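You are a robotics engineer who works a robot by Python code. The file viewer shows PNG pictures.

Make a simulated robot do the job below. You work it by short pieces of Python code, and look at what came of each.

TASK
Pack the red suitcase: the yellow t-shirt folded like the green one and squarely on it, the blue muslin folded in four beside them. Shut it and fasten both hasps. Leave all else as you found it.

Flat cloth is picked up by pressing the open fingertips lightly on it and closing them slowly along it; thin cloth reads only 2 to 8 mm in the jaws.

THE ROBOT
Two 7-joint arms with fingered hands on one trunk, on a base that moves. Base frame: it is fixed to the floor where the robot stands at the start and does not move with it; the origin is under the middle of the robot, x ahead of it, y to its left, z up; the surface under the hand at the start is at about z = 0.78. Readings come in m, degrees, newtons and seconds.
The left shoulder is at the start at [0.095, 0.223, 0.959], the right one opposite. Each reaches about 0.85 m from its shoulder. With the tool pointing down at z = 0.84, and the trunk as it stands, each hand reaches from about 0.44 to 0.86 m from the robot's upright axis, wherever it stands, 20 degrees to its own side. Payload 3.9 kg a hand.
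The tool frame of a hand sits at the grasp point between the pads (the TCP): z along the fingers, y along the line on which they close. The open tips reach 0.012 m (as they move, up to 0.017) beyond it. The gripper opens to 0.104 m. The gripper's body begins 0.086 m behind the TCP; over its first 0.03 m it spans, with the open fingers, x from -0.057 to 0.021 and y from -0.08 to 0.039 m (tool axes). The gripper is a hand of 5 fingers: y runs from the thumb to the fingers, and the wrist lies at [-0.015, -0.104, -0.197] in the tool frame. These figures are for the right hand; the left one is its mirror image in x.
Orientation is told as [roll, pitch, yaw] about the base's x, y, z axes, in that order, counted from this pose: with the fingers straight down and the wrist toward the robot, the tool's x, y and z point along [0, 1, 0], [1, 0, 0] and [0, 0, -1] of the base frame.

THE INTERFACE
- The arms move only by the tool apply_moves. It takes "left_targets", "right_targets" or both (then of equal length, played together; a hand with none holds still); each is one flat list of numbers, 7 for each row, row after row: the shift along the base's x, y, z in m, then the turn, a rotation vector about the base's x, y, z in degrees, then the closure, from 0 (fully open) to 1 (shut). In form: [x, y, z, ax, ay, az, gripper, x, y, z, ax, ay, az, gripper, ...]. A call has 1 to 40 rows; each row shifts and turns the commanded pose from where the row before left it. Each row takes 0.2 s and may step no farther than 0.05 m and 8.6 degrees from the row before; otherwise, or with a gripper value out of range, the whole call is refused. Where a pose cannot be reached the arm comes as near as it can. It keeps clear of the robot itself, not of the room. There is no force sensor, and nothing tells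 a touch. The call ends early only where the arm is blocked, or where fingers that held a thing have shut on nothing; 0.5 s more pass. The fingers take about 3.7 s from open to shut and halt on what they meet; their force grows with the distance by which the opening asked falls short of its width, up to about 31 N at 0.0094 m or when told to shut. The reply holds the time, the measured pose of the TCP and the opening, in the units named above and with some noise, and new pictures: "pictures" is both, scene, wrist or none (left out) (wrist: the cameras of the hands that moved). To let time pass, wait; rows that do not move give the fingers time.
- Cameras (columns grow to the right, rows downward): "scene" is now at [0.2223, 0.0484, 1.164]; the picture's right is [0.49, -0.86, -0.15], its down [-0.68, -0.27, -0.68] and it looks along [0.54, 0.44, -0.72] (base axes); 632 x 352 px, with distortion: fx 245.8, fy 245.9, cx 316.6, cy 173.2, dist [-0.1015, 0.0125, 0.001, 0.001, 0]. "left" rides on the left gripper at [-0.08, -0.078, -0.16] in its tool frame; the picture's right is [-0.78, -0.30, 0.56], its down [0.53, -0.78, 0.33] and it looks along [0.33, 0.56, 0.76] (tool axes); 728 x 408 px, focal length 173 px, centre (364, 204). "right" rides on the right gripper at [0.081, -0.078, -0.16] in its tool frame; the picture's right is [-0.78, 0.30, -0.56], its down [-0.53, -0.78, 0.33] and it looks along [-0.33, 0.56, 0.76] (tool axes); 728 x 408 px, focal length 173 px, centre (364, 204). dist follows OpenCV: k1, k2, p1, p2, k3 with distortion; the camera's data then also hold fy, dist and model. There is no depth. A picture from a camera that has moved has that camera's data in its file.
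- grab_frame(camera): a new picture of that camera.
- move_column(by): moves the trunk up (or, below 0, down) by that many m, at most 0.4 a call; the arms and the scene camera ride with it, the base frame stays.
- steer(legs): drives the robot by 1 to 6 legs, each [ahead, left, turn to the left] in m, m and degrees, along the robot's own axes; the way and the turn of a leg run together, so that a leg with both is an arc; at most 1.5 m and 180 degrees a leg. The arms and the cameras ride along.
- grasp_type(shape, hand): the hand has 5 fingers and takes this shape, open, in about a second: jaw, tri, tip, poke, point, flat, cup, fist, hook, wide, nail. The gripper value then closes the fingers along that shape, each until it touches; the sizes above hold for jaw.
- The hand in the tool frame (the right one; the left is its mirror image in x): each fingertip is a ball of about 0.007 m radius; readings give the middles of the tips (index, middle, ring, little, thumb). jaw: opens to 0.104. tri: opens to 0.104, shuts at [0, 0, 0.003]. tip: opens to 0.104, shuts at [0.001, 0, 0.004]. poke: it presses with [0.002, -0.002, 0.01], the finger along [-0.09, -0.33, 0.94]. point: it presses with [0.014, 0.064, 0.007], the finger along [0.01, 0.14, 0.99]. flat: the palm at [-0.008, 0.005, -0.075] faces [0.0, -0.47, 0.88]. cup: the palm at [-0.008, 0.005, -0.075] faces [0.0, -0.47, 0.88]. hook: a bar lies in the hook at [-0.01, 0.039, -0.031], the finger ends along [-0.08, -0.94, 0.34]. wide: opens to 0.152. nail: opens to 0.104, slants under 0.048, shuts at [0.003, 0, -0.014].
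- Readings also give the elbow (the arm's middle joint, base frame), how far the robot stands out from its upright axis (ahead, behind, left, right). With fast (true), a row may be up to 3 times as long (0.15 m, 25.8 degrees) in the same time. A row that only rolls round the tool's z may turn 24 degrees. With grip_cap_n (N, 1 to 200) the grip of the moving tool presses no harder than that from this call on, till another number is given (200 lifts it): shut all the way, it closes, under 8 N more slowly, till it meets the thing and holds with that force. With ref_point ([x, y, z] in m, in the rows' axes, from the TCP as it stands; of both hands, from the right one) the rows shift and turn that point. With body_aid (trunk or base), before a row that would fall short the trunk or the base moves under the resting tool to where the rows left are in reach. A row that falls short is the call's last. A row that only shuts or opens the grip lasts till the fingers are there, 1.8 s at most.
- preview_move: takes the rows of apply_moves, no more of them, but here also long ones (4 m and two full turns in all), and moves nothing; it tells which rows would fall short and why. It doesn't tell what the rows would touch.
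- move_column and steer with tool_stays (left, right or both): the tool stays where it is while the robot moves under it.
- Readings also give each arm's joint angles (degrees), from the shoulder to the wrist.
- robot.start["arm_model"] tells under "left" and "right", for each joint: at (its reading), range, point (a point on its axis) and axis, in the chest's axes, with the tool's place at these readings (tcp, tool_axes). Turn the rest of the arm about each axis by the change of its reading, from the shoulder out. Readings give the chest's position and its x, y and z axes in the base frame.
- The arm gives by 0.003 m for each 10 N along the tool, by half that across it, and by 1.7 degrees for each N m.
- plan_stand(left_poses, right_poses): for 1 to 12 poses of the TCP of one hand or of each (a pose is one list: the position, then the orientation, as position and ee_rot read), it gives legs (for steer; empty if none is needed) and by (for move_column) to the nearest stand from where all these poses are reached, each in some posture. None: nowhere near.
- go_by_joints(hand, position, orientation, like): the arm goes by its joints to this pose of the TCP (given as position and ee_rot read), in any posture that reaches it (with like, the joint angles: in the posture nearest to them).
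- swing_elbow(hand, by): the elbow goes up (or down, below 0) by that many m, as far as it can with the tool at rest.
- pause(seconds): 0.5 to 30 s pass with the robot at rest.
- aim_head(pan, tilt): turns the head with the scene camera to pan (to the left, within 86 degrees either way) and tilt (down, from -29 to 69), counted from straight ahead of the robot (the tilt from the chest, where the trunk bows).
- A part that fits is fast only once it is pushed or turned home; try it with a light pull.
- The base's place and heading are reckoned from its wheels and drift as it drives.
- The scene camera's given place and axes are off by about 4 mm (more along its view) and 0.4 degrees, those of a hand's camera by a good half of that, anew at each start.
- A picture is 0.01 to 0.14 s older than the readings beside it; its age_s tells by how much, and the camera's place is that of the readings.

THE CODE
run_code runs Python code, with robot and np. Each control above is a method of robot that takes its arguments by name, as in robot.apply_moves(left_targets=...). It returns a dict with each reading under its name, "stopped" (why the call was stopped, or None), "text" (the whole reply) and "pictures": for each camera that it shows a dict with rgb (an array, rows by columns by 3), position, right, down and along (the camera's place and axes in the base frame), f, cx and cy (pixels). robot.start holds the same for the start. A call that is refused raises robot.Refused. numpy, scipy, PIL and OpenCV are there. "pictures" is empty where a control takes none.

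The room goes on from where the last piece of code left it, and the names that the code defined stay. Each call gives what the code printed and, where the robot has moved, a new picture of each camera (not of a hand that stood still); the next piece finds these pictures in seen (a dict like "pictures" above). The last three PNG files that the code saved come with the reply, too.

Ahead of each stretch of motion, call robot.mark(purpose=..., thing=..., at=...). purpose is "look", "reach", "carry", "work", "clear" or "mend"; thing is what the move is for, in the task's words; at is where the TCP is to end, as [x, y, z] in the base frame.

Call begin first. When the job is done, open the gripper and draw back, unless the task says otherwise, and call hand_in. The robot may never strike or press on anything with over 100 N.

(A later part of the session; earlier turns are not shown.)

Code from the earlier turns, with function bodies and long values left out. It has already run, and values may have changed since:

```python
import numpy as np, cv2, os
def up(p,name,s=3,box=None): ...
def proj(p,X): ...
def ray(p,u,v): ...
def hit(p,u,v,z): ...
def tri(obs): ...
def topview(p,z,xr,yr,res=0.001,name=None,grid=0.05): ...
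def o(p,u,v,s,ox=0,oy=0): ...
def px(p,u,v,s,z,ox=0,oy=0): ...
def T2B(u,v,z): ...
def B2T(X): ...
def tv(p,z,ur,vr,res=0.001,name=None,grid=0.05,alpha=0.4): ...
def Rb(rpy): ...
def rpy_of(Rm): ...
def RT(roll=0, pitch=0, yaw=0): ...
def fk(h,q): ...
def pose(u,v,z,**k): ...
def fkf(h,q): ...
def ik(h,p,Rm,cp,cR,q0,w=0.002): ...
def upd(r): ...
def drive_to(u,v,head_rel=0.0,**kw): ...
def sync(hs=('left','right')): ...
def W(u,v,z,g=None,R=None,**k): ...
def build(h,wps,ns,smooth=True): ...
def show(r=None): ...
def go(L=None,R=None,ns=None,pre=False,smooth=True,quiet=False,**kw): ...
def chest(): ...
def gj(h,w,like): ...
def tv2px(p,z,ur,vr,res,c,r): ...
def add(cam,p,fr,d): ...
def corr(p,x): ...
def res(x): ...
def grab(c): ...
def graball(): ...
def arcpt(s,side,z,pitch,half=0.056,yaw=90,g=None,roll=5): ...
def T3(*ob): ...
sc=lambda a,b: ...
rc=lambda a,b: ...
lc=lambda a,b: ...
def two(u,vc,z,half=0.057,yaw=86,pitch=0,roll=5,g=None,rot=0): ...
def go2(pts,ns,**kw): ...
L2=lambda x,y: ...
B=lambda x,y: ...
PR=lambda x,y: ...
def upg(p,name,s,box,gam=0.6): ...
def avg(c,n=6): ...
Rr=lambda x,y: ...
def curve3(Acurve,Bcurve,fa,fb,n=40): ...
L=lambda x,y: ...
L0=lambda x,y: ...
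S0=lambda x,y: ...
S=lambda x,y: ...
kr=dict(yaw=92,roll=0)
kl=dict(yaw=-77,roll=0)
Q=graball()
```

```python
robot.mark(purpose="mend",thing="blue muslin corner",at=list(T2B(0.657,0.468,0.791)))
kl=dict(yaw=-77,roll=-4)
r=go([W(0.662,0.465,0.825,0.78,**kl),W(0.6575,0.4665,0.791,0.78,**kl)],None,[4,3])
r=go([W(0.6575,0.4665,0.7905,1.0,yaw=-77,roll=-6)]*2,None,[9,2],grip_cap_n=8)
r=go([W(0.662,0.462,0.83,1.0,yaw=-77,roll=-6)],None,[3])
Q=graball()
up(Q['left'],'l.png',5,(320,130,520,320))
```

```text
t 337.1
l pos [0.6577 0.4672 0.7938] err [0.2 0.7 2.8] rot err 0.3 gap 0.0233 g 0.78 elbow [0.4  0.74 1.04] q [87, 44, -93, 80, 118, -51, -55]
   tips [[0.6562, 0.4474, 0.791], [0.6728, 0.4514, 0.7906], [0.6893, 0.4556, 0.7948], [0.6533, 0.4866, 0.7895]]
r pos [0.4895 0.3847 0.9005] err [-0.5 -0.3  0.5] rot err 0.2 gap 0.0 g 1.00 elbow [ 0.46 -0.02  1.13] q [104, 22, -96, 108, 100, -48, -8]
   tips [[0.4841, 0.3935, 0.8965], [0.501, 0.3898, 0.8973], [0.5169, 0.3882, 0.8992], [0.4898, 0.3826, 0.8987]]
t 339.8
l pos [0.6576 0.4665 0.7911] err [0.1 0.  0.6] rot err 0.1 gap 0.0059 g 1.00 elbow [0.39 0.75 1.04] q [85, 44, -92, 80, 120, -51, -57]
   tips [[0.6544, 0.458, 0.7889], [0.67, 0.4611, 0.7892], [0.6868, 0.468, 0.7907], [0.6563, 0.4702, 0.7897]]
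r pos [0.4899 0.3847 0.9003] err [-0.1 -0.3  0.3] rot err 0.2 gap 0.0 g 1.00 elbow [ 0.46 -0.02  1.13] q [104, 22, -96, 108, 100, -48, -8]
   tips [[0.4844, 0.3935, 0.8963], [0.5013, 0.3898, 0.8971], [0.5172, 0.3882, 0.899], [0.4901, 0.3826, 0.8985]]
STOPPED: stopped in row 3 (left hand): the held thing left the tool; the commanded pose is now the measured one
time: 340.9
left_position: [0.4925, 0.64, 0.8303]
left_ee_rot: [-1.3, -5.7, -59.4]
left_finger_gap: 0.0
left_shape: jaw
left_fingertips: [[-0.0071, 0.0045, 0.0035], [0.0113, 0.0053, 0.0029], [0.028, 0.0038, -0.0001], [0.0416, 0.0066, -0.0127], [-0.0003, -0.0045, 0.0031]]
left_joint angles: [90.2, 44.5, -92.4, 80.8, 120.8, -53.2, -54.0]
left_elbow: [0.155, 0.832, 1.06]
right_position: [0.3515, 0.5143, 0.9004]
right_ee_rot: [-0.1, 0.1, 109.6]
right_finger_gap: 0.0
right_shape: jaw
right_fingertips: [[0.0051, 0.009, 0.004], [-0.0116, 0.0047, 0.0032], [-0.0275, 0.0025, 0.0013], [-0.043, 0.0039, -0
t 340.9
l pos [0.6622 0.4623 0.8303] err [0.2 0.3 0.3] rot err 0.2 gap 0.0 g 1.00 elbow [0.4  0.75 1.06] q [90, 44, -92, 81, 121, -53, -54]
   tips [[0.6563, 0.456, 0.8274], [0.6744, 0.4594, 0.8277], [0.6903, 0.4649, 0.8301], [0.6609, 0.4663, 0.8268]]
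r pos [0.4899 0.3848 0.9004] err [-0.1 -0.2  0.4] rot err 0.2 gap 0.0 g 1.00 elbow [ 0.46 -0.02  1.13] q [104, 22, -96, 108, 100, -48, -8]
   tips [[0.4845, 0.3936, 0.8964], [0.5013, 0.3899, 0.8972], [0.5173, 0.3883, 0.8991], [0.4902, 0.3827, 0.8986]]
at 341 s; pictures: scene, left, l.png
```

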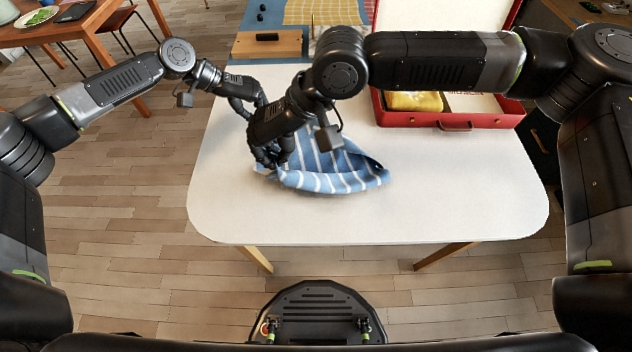

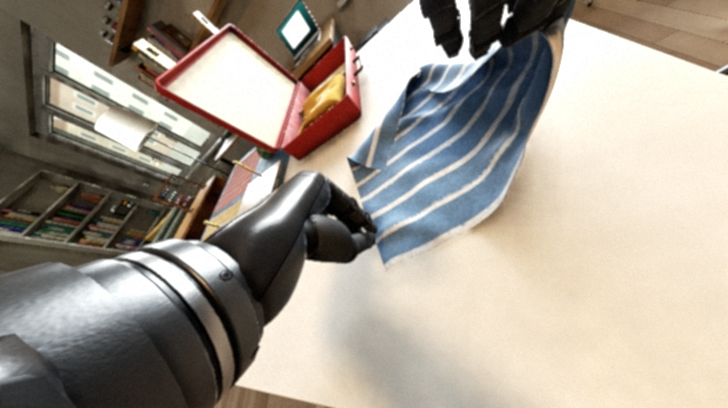

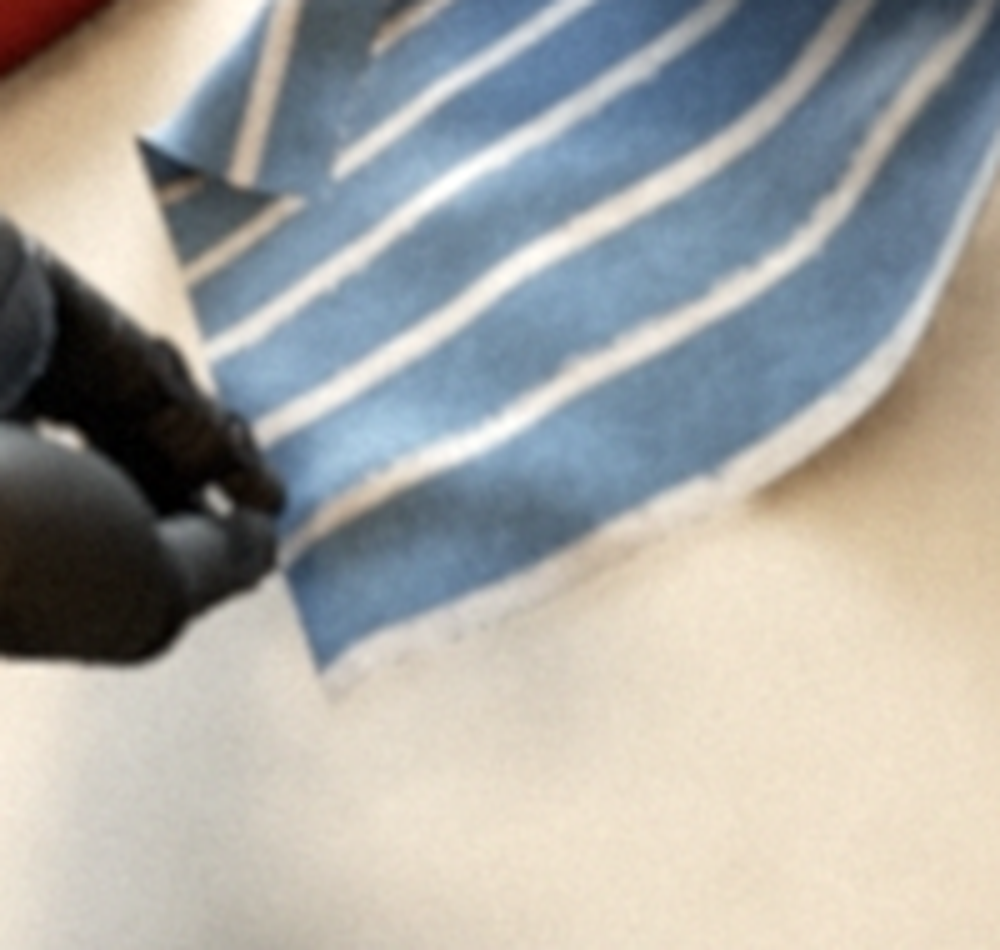

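```python
sync()
Kp=B2T(hit(Q['left'],338/5+320,708/5+130,0.782)); E1=B2T(hit(Q['left'],740/5+320,505/5+130,0.783)); E2=B2T(hit(Q['left'],205/5+320,360/5+130,0.782))
print(Kp,E1,E2)
d=(E1-Kp)[:2]; d/=np.linalg.norm(d); n=np.array([-d[1],d[0]]); 
if n[1]>0: n=-n
print(d,n,np.degrees(np.arctan2(n[1],n[0])))
c=Kp[:2]+0.02*d+(0.005+0.0285)*n
print(c)
yw=float(np.degrees(np.arctan2(n[1],n[0])))
r=go([W(c[0],c[1],0.82,0.59,yaw=yw,roll=-2),W(c[0],c[1],0.7915,0.59,yaw=yw,roll=-2)],None,[6,3])
r=go([W(c[0],c[1],0.791,0.85,yaw=yw,roll=-3),W(c[0],c[1],0.7905,1.0,yaw=yw,roll=-5),W(c[0],c[1],0.7905,1.0,yaw=yw,roll=-5)],None,[9,5,2],grip_cap_n=10)
r=go([W(c[0]+0.004,c[1]-0.004,0.83,1.0,yaw=yw,roll=-5)],None,[4])
Q=graball()
up(Q['left'],'l.png',5,(320,130,520,320))
```

```text
[0.66647253 0.49655854 0.782     ] [0.56843942 0.47204155 0.783     ] [0.69979943 0.38128747 0.782     ]
[-0.97012221 -0.24261677] [ 0.24261677 -0.97012221] -75.95896387630805
[0.65519775 0.45920711]
t 343.1
l pos [0.6553 0.459  0.7935] err [ 0.1 -0.2  2. ] rot err 0.2 gap 0.0403 g 0.59 elbow [0.4  0.74 1.05] q [88, 43, -95, 82, 115, -50, -50]
   tips [[0.6564, 0.43, 0.7913], [0.6733, 0.4345, 0.7906], [0.6901, 0.4376, 0.7947], [0.6483, 0.4886, 0.7893]]
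r pos [0.4898 0.3848 0.9004] err [-0.1  0.   0. ] rot err 0.0 gap 0.0 g 1.00 elbow [ 0.46 -0.02  1.13] q [104, 22, -96, 108, 100, -48, -8]
   tips [[0.4844, 0.3936, 0.8964], [0.5012, 0.3899, 0.8972], [0.5172, 0.3883, 0.8991], [0.4901, 0.3827, 0.8986]]
t 346.5
l pos [0.6548 0.4593 0.7912] err [-0.4  0.1  0.7] rot err 0.1 gap 0.0049 g 1.00 elbow [0.4  0.75 1.04] q [86, 44, -93, 82, 118, -49, -53]
   tips [[0.6511, 0.452, 0.7885], [0.6676, 0.4546, 0.79], [0.6832, 0.461, 0.7911], [0.6544, 0.4615, 0.791]]
r pos [0.4899 0.3848 0.9003] err [ 0.   0.  -0.1] rot err 0.0 gap 0.0 g 1.00 elbow [ 0.46 -0.02  1.13] q [104, 22, -96, 108, 100, -48, -8]
   tips [[0.4845, 0.3936, 0.8963], [0.5013, 0.3899, 0.8971], [0.5173, 0.3883, 0.899], [0.4902, 0.3827, 0.8985]]
STOPPED: stopped in row 4 (left hand): the held thing left the tool; the commanded pose is now the measured one
time: 347.7
left_position: [0.4917, 0.6317, 0.83]
left_ee_rot: [-1.3, -4.8, -58.3]
left_finger_gap: 0.0
left_shape: jaw
left_fingertips: [[-0.006, 0.0064, 0.0039], [0.0115, 0.0042, 0.0046], [0.0279, 0.0029, 0.0001], [0.0432, 0.0059, -0.0115], [0.0002, -0.0039, 0.0021]]
left_joint angles: [90.6, 44.1, -92.9, 82.5, 118.4, -52.0, -50.2]
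left_elbow: [0.156, 0.831, 1.062]
right_position: [0.3515, 0.5143, 0.9003]
right_ee_rot: [-0.1, 0.1, 109.6]
right_finger_gap: 0.0
right_shape: jaw
right_fingertips: [[0.0051, 0.009, 0.004], [-0.0116, 0.0047, 0.0032], [-0.0275, 0.0025, 0.0013], [-0.043, 0.0039, -0.
t 347.7
l pos [0.6589 0.4546 0.83  ] err [-0.3 -0.6  0. ] rot err 0.1 gap 0.0 g 1.00 elbow [0.4  0.75 1.06] q [91, 44, -93, 82, 118, -52, -50]
   tips [[0.6546, 0.4466, 0.8268], [0.6711, 0.4529, 0.8255], [0.6867, 0.4586, 0.8295], [0.6581, 0.4582, 0.8276]]
r pos [0.4899 0.3848 0.9003] err [ 0.   0.  -0.1] rot err 0.0 gap 0.0 g 1.00 elbow [ 0.46 -0.02  1.13] q [104, 22, -96, 108, 100, -48, -8]
   tips [[0.4845, 0.3936, 0.8963], [0.5013, 0.3899, 0.8971], [0.5173, 0.3883, 0.899], [0.4902, 0.3827, 0.8985]]
at 348 s; pictures: scene, left, l.png
```

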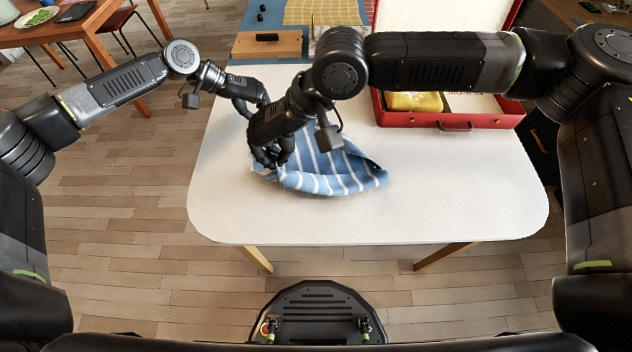

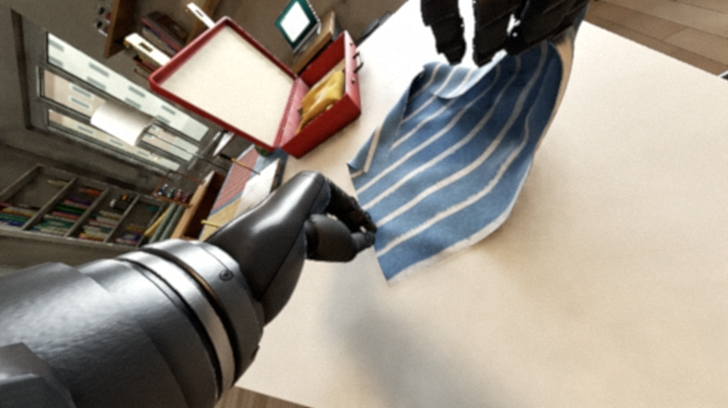

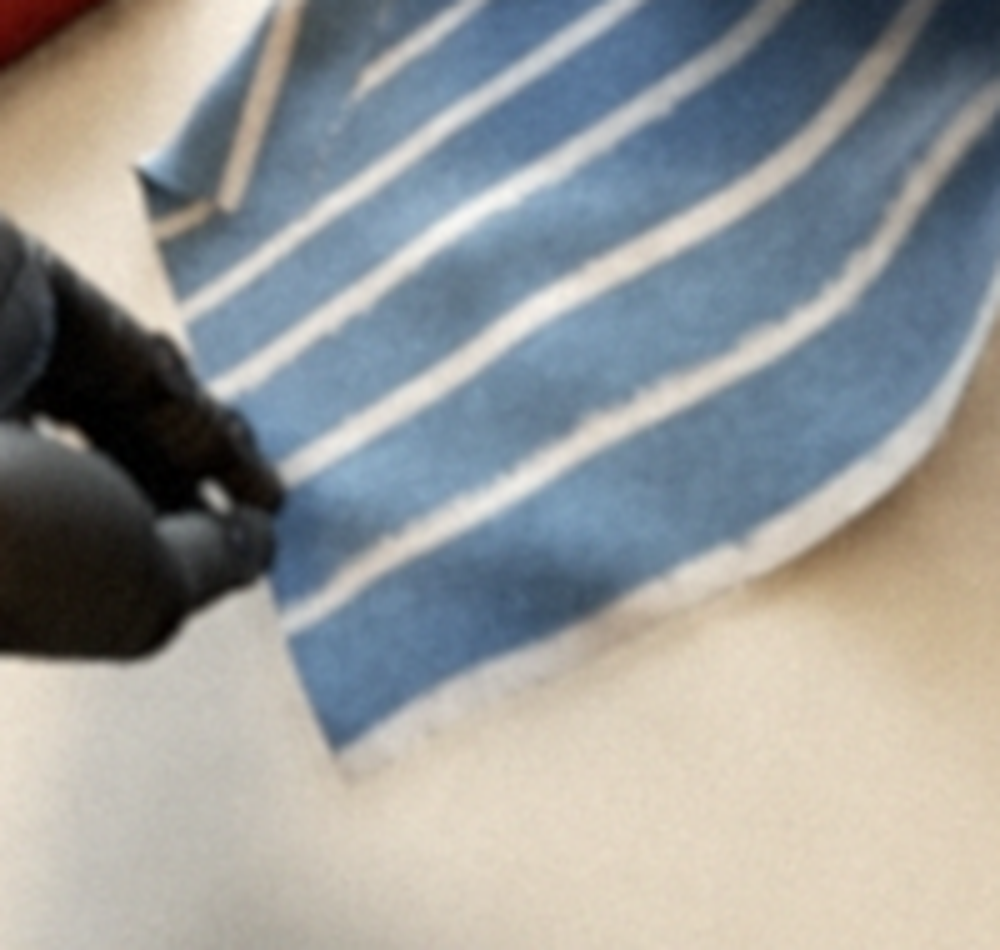

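```python
sync()
Kp=B2T(hit(Q['left'],350/5+320,785/5+130,0.782)); E1=B2T(hit(Q['left'],650/5+320,620/5+130,0.783)); E2=B2T(hit(Q['left'],182/5+320,320/5+130,0.782))
print(Kp,E1,E2)
e=(E2-Kp)[:2]; n=e/np.linalg.norm(e); d=np.array([n[1],-n[0]]); 
if d[0]>0: d=-d
yw=float(np.degrees(np.arctan2(n[1],n[0]))); print(n,d,yw)
c=Kp[:2]+0.022*d+(0.011+0.031)*n
print(c)
r=go([W(c[0],c[1],0.82,0.54,yaw=yw,roll=-1),W(c[0],c[1],0.791,0.54,yaw=yw,roll=-1)],None,[6,3])
Qa=grab('left')
r=go([W(c[0],c[1],0.790,0.8,yaw=yw,roll=-1.5)],None,[9],grip_cap_n=12)
Qb=grab('left')
up(Qa,'a.png',8,(330,170,450,290)); up(Qb,'b.png',8,(330,170,450,290))
```

```text
[0.66174881 0.50659441 0.782     ] [0.58808548 0.48240476 0.783     ] [0.70555986 0.35628684 0.782     ]
[ 0.27983129 -0.96004919] [-0.96004919 -0.27983129] -73.74986417593165
[0.65238064 0.46011606]
t 349.9
l pos [0.6524 0.4597 0.7929] err [ 0.  -0.4  1.9] rot err 0.2 gap 0.0476 g 0.54 elbow [0.4  0.74 1.05] q [89, 44, -96, 84, 112, -49, -46]
   tips [[0.6545, 0.4292, 0.7892], [0.6711, 0.433, 0.7891], [0.688, 0.4376, 0.7941], [0.6431, 0.4907, 0.7899]]
r pos [0.4897 0.3848 0.9005] err [-0.2 -0.   0.2] rot err 0.0 gap 0.0 g 1.00 elbow [ 0.46 -0.02  1.13] q [104, 22, -96, 108, 100, -48, -8]
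   tips [[0.4842, 0.3936, 0.8965], [0.5011, 0.3899, 0.8973], [0.5171, 0.3883, 0.8992], [0.4899, 0.3827, 0.8987]]
t 352.6
l pos [0.6524 0.4597 0.7916] err [ 0.  -0.4  1.6] rot err 0.4 gap 0.0172 g 0.80 elbow [0.4  0.74 1.05] q [88, 44, -96, 84, 112, -48, -46]
   tips [[0.6498, 0.4463, 0.7893], [0.6674, 0.448, 0.7888], [0.6823, 0.4558, 0.7921], [0.6486, 0.4689, 0.7902]]
r pos [0.4897 0.3846 0.9004] err [-0.2 -0.2  0.1] rot err 0.0 gap 0.0 g 1.00 elbow [ 0.46 -0.02  1.13] q [104, 22, -96, 108, 100, -48, -8]
   tips [[0.4843, 0.3934, 0.8964], [0.5012, 0.3898, 0.8972], [0.5171, 0.3881, 0.8991], [0.49, 0.3825, 0.8986]]
at 353 s; pictures: scene, left, a.png, b.png
```

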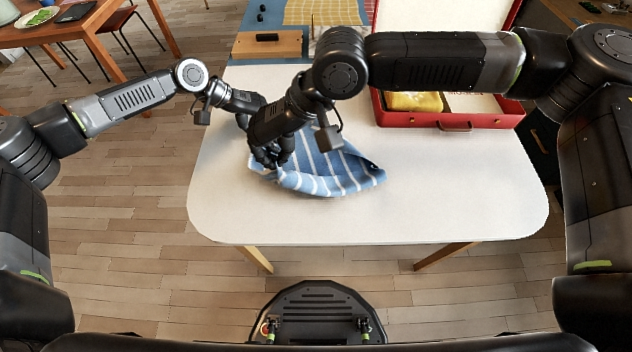

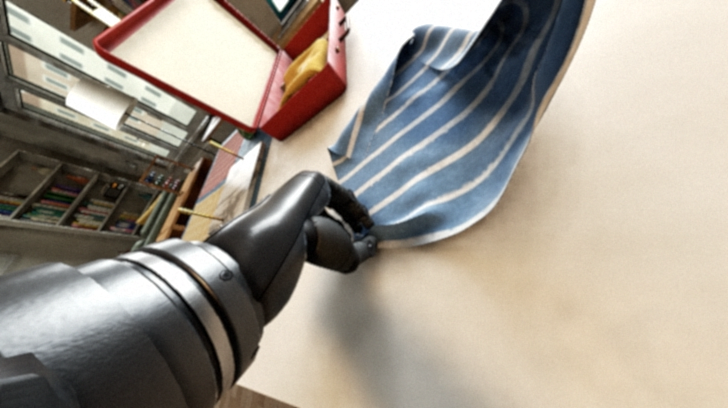

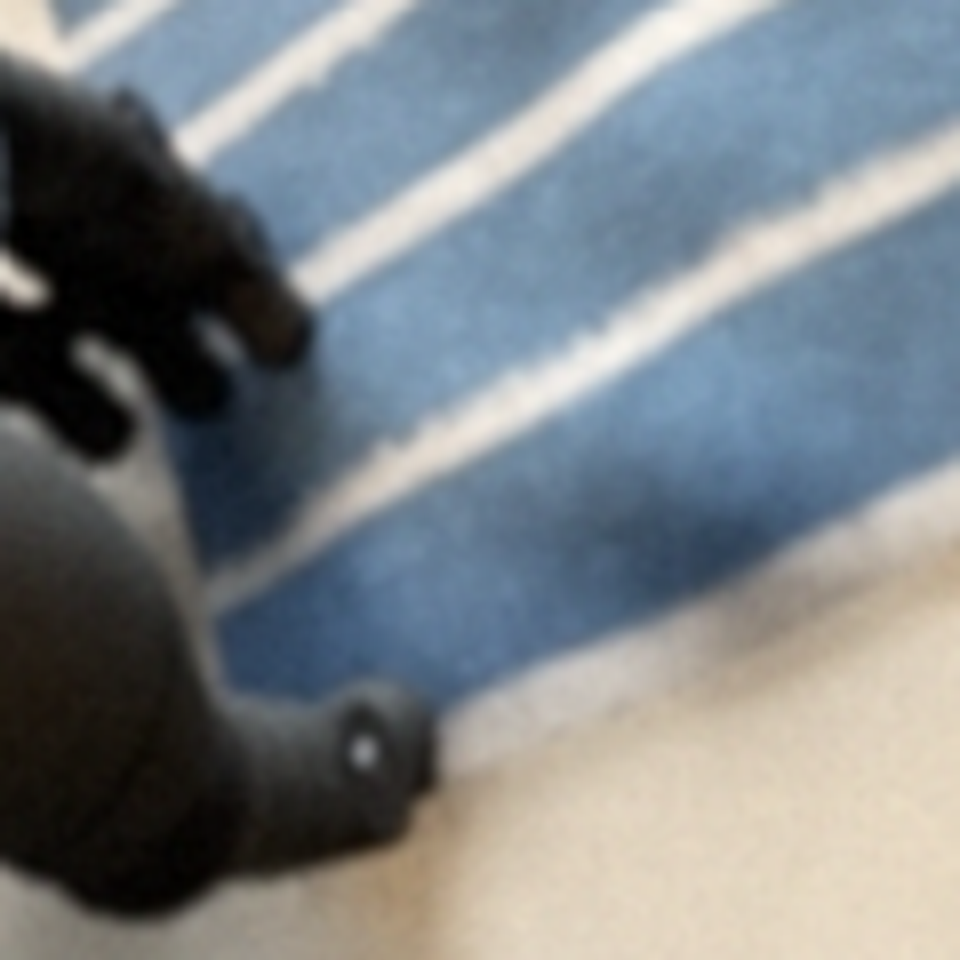

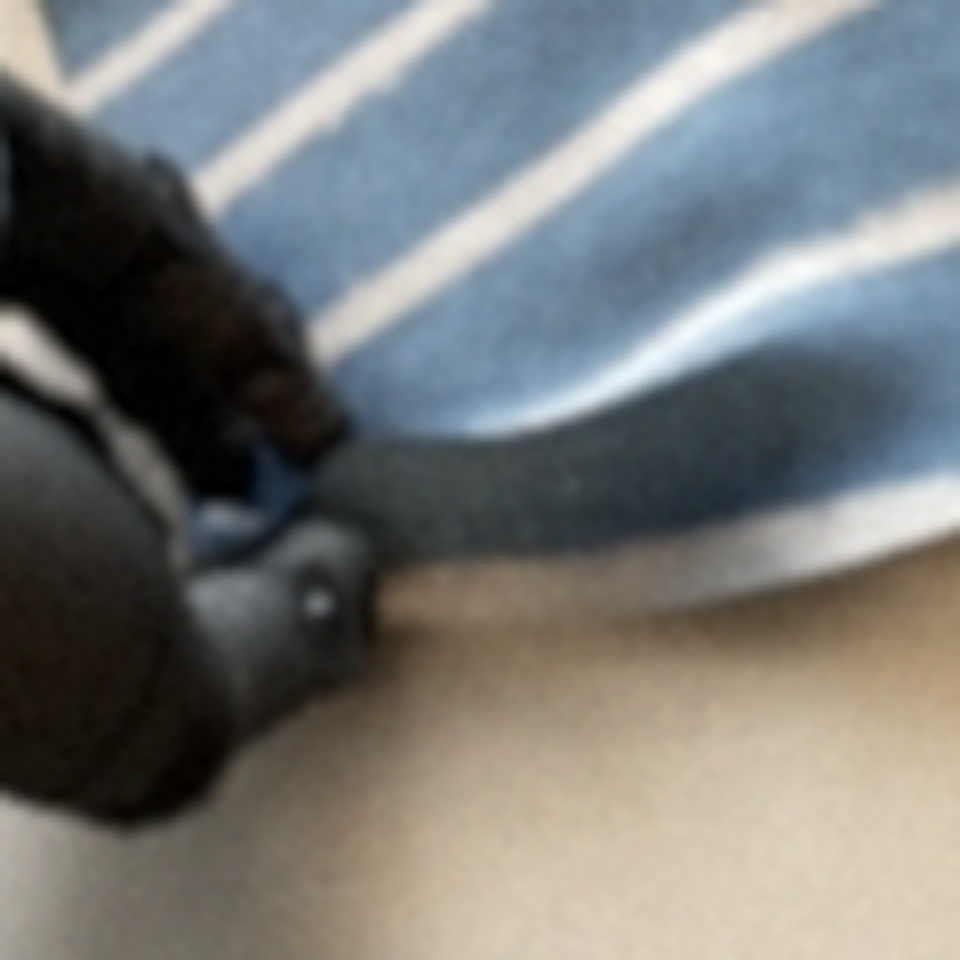

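```python
r=go([W(c[0],c[1],0.7905,1.0,yaw=yw,roll=-2)]*2,None,[5,3],grip_cap_n=5)
Qa=grab('left')
r=go([W(c[0]+0.002,c[1]-0.004,0.815,1.0,yaw=yw,roll=-2)],None,[4])
Qb=grab('left')
up(Qa,'a.png',8,(330,170,450,290)); up(Qb,'b.png',8,(330,170,450,290))
```

```text
t 354.5
l pos [0.6523 0.4596 0.7918] err [-0.1 -0.5  1.3] rot err 0.2 gap 0.0094 g 1.00 elbow [0.4  0.75 1.05] q [88, 44, -95, 84, 113, -48, -47]
   tips [[0.6492, 0.449, 0.7883], [0.6665, 0.4499, 0.7892], [0.6817, 0.4596, 0.7915], [0.6504, 0.465, 0.7908]]
r pos [0.4898 0.3846 0.9003] err [-0.1 -0.2  0. ] rot err 0.0 gap 0.0 g 1.00 elbow [ 0.46 -0.02  1.13] q [104, 22, -96, 108, 100, -48, -8]
   tips [[0.4844, 0.3934, 0.8963], [0.5013, 0.3897, 0.8971], [0.5172, 0.3881, 0.899], [0.4901, 0.3825, 0.8985]]
t 355.7
l pos [0.6547 0.4557 0.815 ] err [ 0.4 -0.4  0. ] rot err 0.2 gap 0.0097 g 1.00 elbow [0.4  0.75 1.06] q [92, 44, -96, 85, 114, -50, -45]
   tips [[0.6516, 0.4451, 0.8115], [0.6687, 0.4475, 0.8121], [0.6841, 0.4557, 0.8147], [0.6529, 0.4611, 0.814]]
r pos [0.4899 0.3848 0.9005] err [0.  0.  0.2] rot err 0.0 gap 0.0 g 1.00 elbow [ 0.46 -0.02  1.13] q [104, 22, -96, 108, 100, -48, -8]
   tips [[0.4845, 0.3936, 0.8965], [0.5013, 0.3899, 0.8973], [0.5173, 0.3883, 0.8992], [0.4902, 0.3827, 0.8987]]
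at 356 s; pictures: scene, left, a.png, b.png
```

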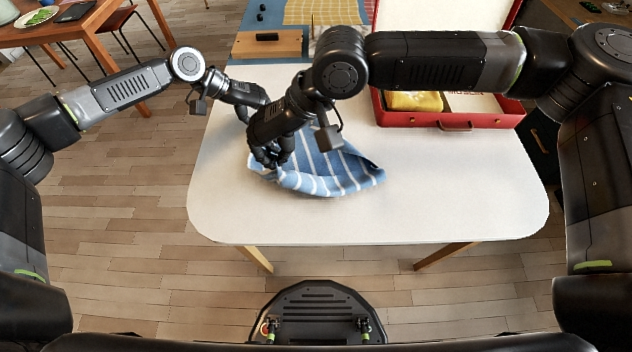

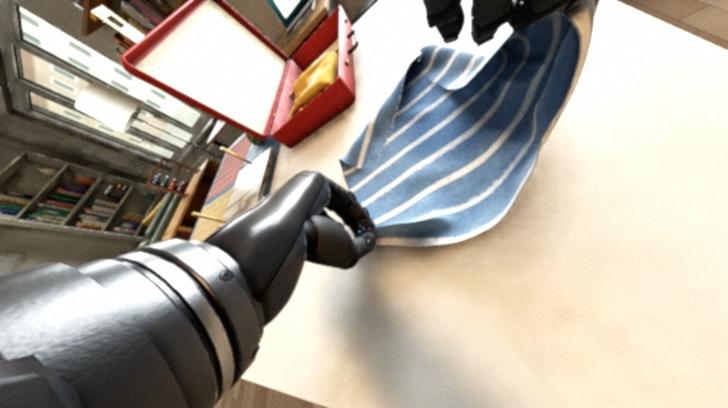

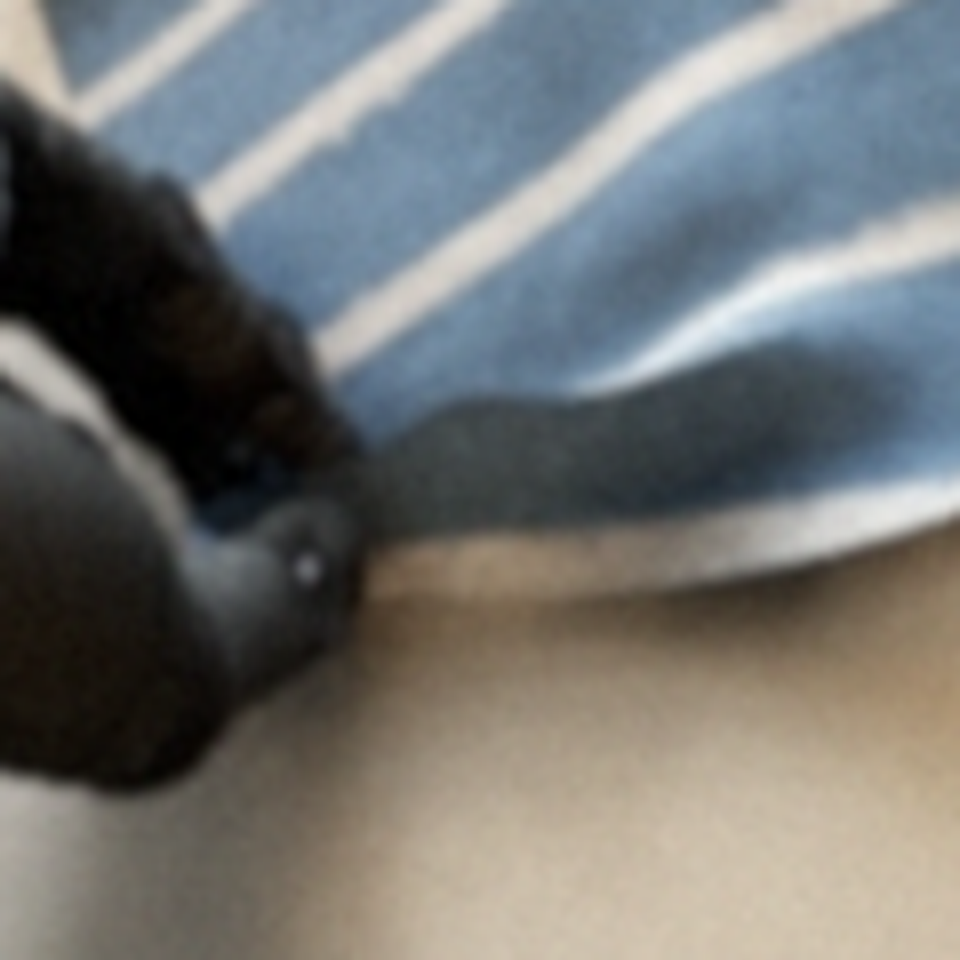

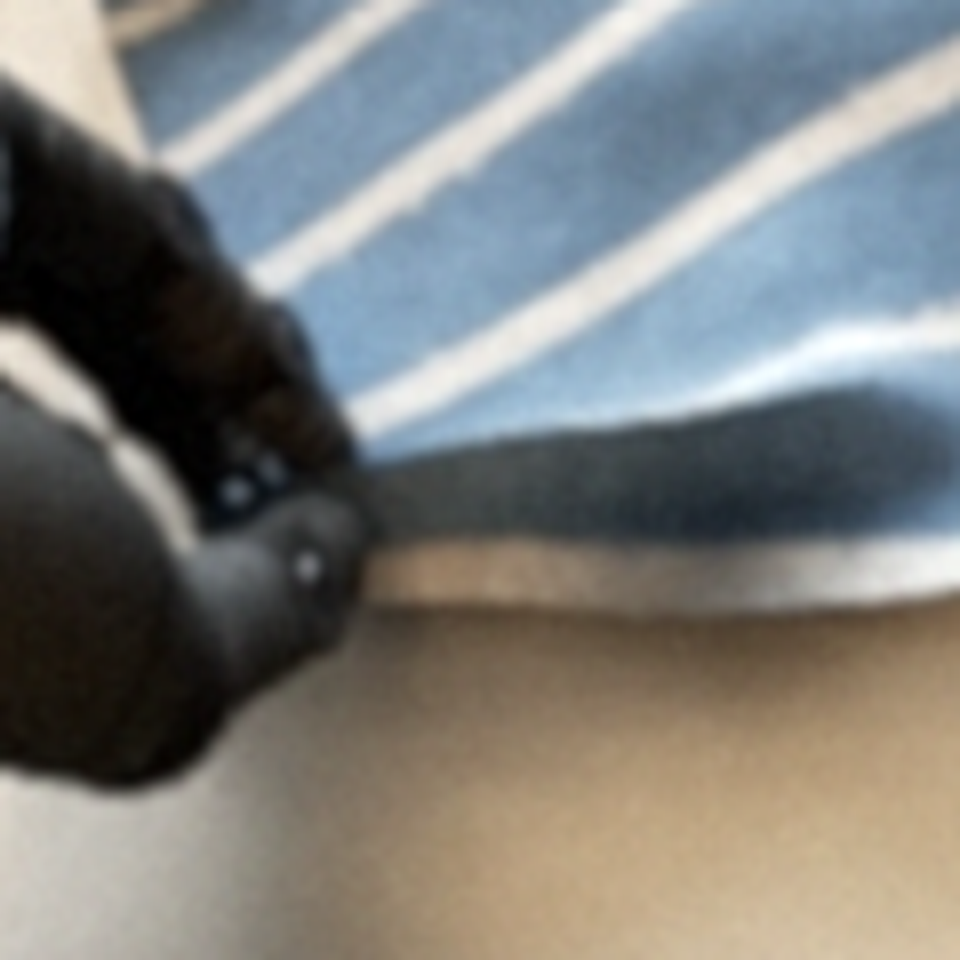

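```python
Lw=[W(0.70,0.46,0.90,1.0,yaw=-75,roll=-6),W(0.742,0.48,1.0,1.0,yaw=-73,roll=-16),W(0.75,0.525,1.085,1.0,yaw=-70,roll=-25)]
Rw=[W(0.485,0.43,0.945,1.0,yaw=91,roll=4),W(0.488,0.47,1.04,1.0,yaw=89,roll=14),W(0.49,0.525,1.125,1.0,yaw=87,roll=22)]
r=go(Lw,Rw,[4,4,4],pre=True)
if 'every row' in r['text']:
    robot.mark(purpose="work",thing="blue muslin (hang it out by two corners)",at=list(T2B(0.49,0.525,1.125)))
    r=go(Lw,Rw,[4,4,4])
    Q=graball()
    up(Q['left'],'l.png',2); up(Q['right'],'r.png',2)
```

```text
left rows 12 max step 0.029 m 2.5 deg
right rows 12 max step 0.028 m 2.5 deg
every row is in reach
left fingertips at the last pose, as now bent (base frame): [[0.558, 0.715, 1.087], [0.573, 0.723, 1.086], [0.584, 0.737, 1.084], [0.595, 0.749, 1.094], [0.554, 0.73, 1.082]]
right fingertips at the last pose, as now bent (base frame): [[0.301, 0.656, 1.124], [0.319, 0.656, 1.123], [0.335, 0.657, 1.124], [0.351, 0.658, 1.136], [0.31, 0.647, 1.122]]
t 358.9
l pos [0.7504 0.5249 1.0848] err [ 0.4 -0.1 -0.2] rot err 0.1 gap 0.0059 g 1.00 elbow [0.43 0.69 1.14] q [106, 32, -78, 36, 138, -85, -58]
   tips [[0.7484, 0.5133, 1.0854], [0.765, 0.5177, 1.0846], [0.7788, 0.5284, 1.0831], [0.7482, 0.529, 1.0813]]
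r pos [0.4907 0.5247 1.1251] err [ 0.7 -0.3  0.1] rot err 0.1 gap 0.0 g 1.00 elbow [0.46 0.06 1.2 ] q [115, 8, -78, 91, 109, -44, 1]
   tips [[0.4842, 0.5339, 1.124], [0.5017, 0.5294, 1.1246], [0.5183, 0.5262, 1.1243], [0.492, 0.5234, 1.1224]]
at 359 s; pictures: scene, right, left, l.png, r.png
```

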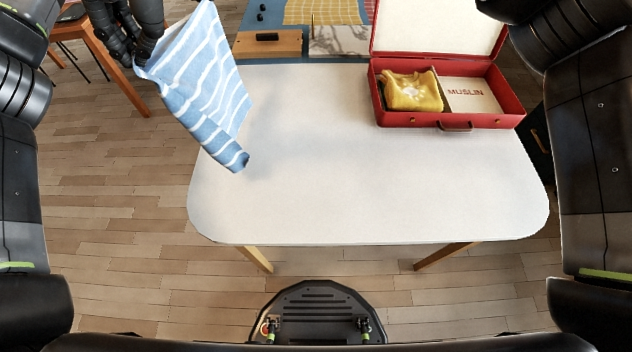

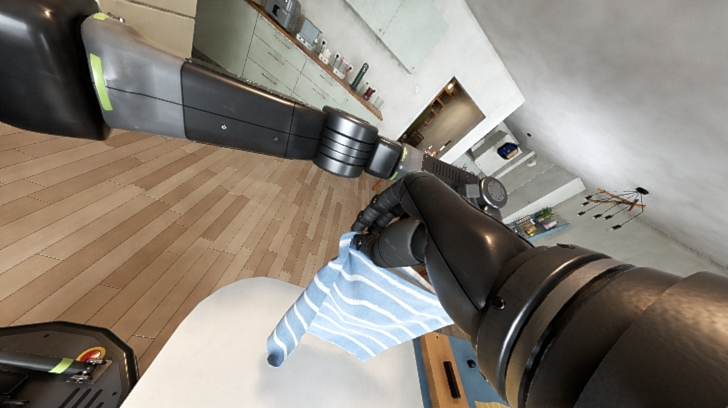

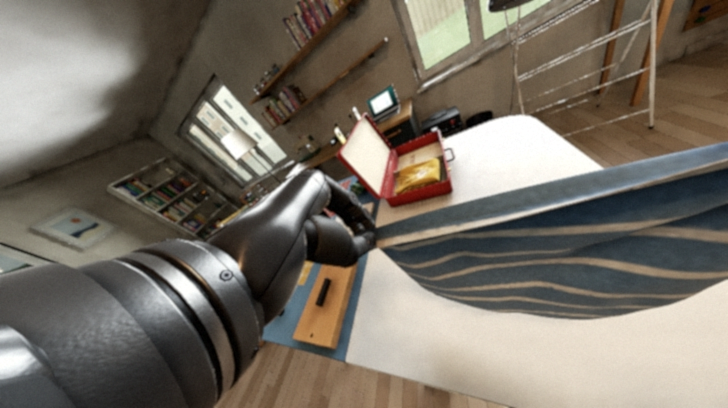

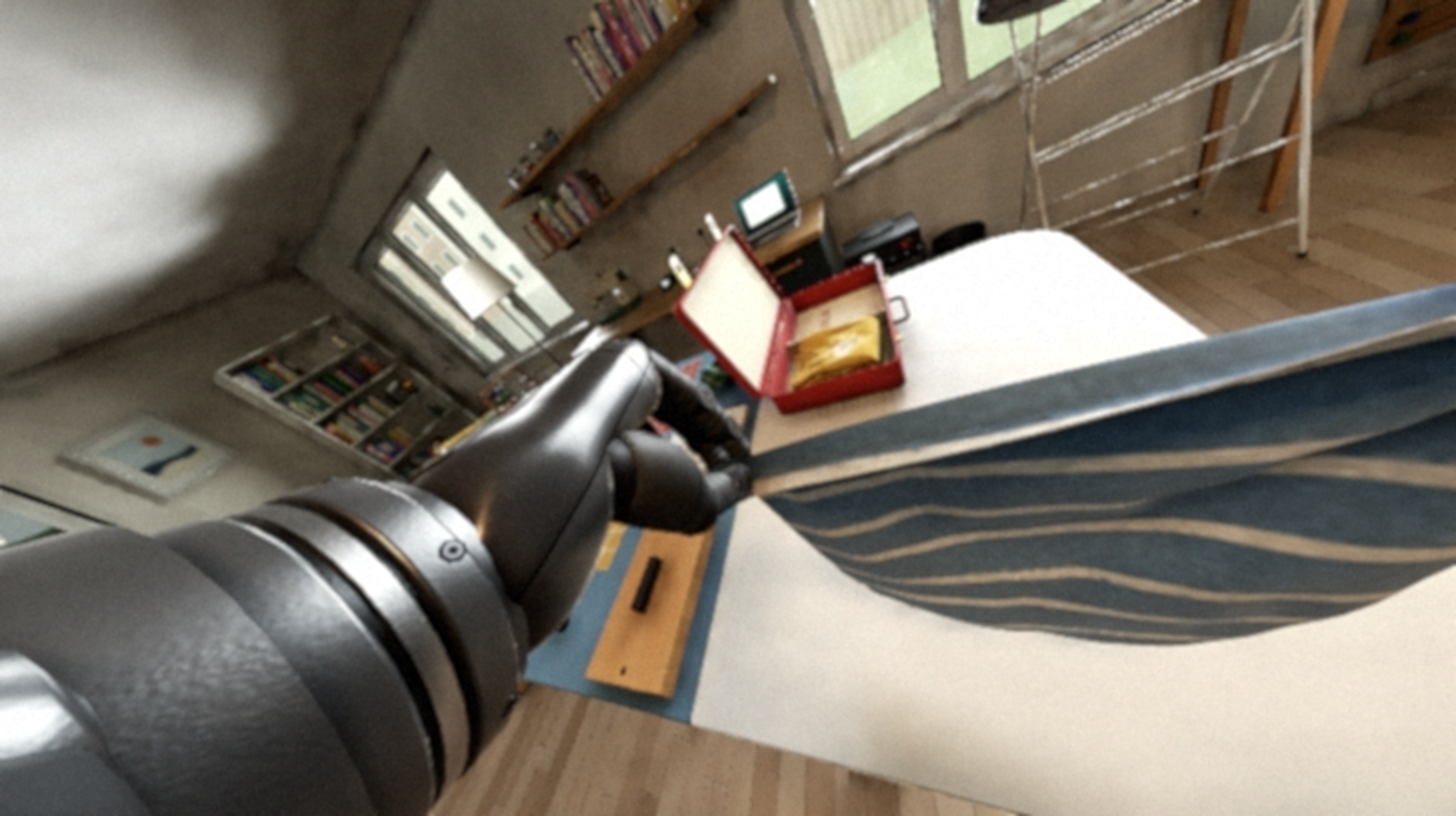

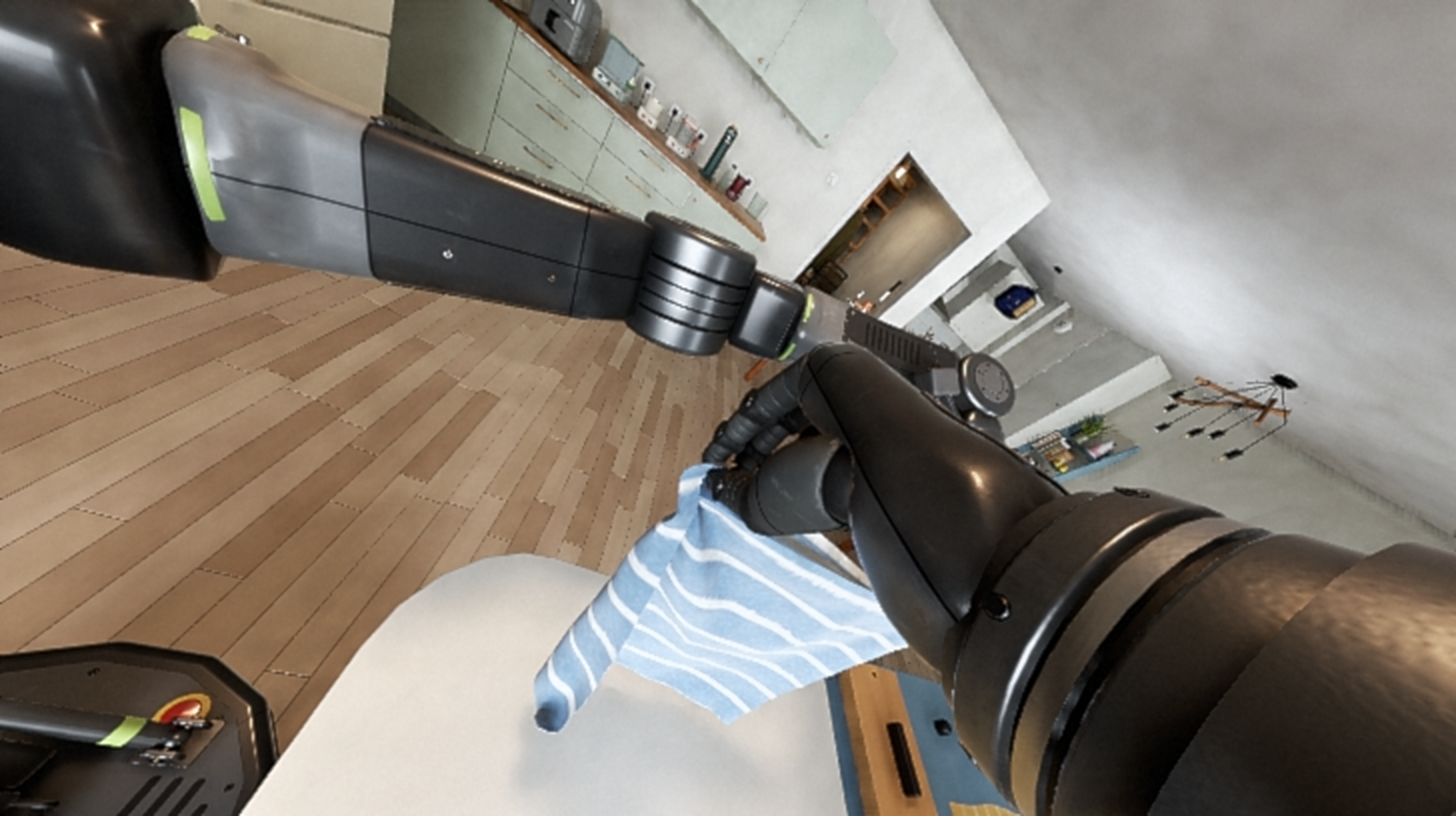

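```python
up(Q['right'],'r.png',7,(250,220,400,380))
up(Q['scene'],'s.png',6,(120,0,280,190))
```

```text
at 359 s; pictures: r.png, s.png
```

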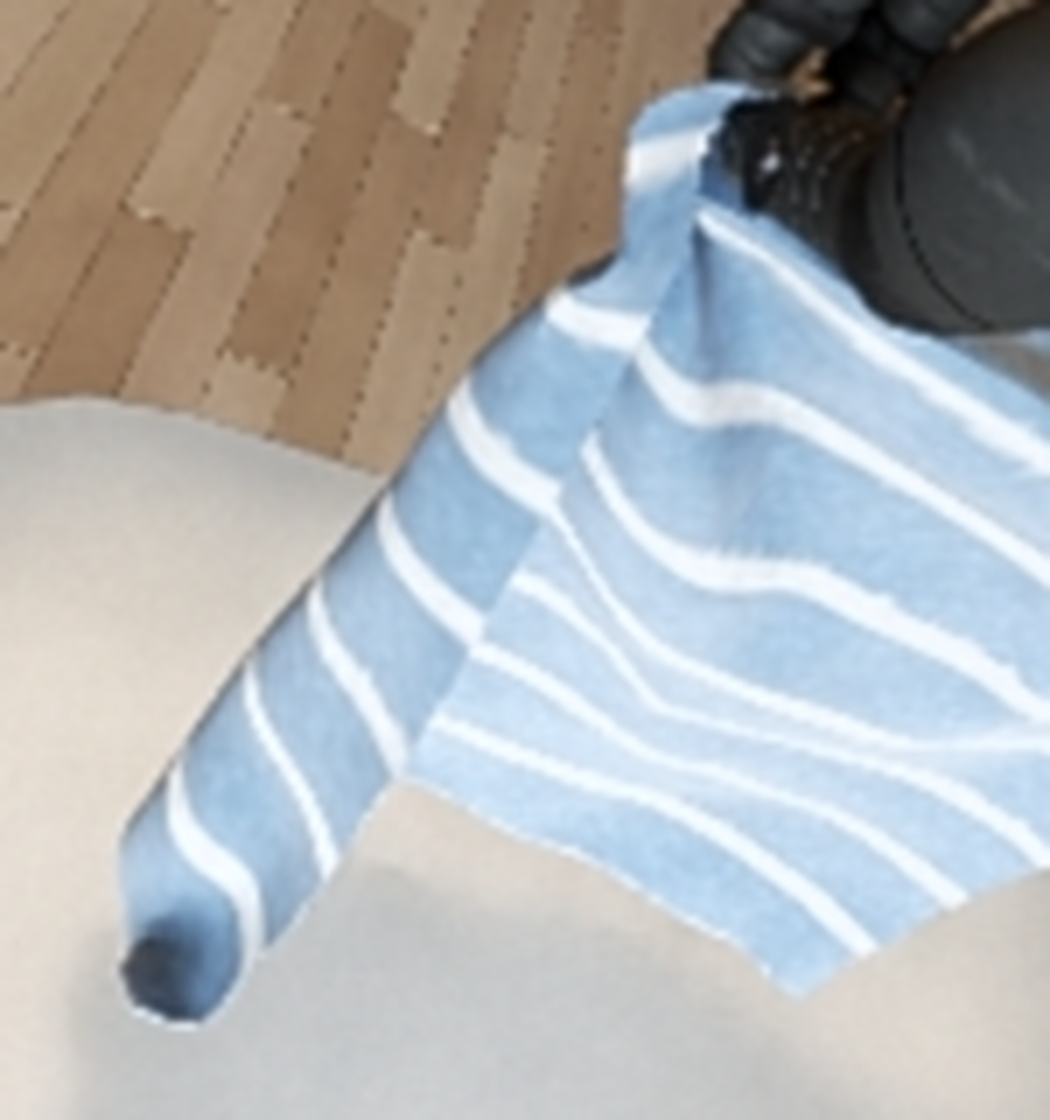

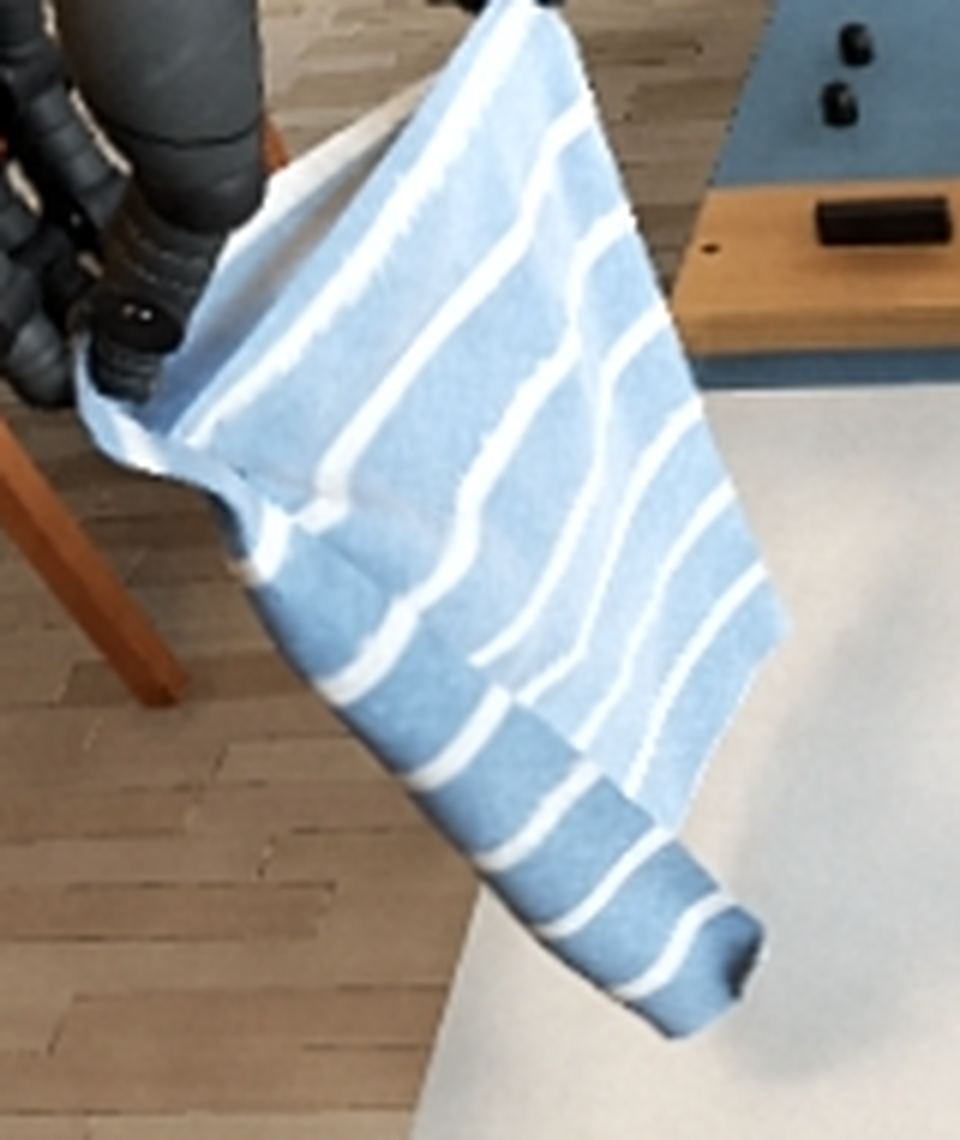

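```python
Lw=[W(0.752,0.38,1.088,1.0,yaw=-68,roll=-24),W(0.752,0.245,1.075,1.0,yaw=-68,roll=-22),W(0.752,0.31,1.015,1.0,yaw=-70,roll=-17),W(0.752,0.41,0.90,1.0,yaw=-73,roll=-8),W(0.752,0.50,0.808,1.0,yaw=-75,roll=-2)]
Rw=[W(0.492,0.38,1.128,1.0,yaw=87,roll=22),W(0.492,0.245,1.115,1.0,yaw=87,roll=22),W(0.492,0.325,1.05,1.0,yaw=84,roll=14),W(0.492,0.44,0.925,1.0,yaw=78,roll=2),W(0.492,0.54,0.81,1.0,yaw=72,roll=-4)]
ns=[5,5,4,5,6]
r=go(Lw,Rw,ns,pre=True)
if 'every row' in r['text']:
    robot.mark(purpose="work",thing="blue muslin (lay it flat)",at=list(T2B(0.492,0.54,0.81)))
    r=go(Lw,Rw,ns)
    Q=graball()
    up(Q['scene'],'s.png',2)
    up(Q['left'],'l.png',2)
```

```text
left rows 25 max step 0.036 m 1.9 deg
right rows 25 max step 0.036 m 2.7 deg
every row is in reach
left fingertips at the last pose, as now bent (base frame): [[0.567, 0.692, 0.806], [0.581, 0.7, 0.805], [0.594, 0.713, 0.808], [0.607, 0.72, 0.82], [0.564, 0.708, 0.806]]
right fingertips at the last pose, as now bent (base frame): [[0.301, 0.671, 0.805], [0.318, 0.668, 0.808], [0.334, 0.665, 0.809], [0.349, 0.667, 0.822], [0.308, 0.661, 0.808]]
t 368.0
l pos [0.7526 0.4999 0.8077] err [ 0.6 -0.1 -0.3] rot err 0.2 gap 0.0053 g 1.00 elbow [0.44 0.68 1.05] q [89, 30, -91, 46, 125, -64, -69]
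   tips [[0.7487, 0.4908, 0.8053], [0.7665, 0.4923, 0.8049], [0.7813, 0.5014, 0.8077], [0.7509, 0.5052, 0.8061]]
r pos [0.4916 0.5403 0.8101] err [-0.4  0.3  0.1] rot err 0.1 gap 0.0 g 1.00 elbow [0.48 0.15 1.06] q [91, -7, -98, 86, 69, -53, 28]
   tips [[0.4874, 0.5494, 0.805], [0.5033, 0.5413, 0.8078], [0.5185, 0.5341, 0.8092], [0.4923, 0.5376, 0.8083]]
at 368 s; pictures: scene, right, left, s.png, l.png
```

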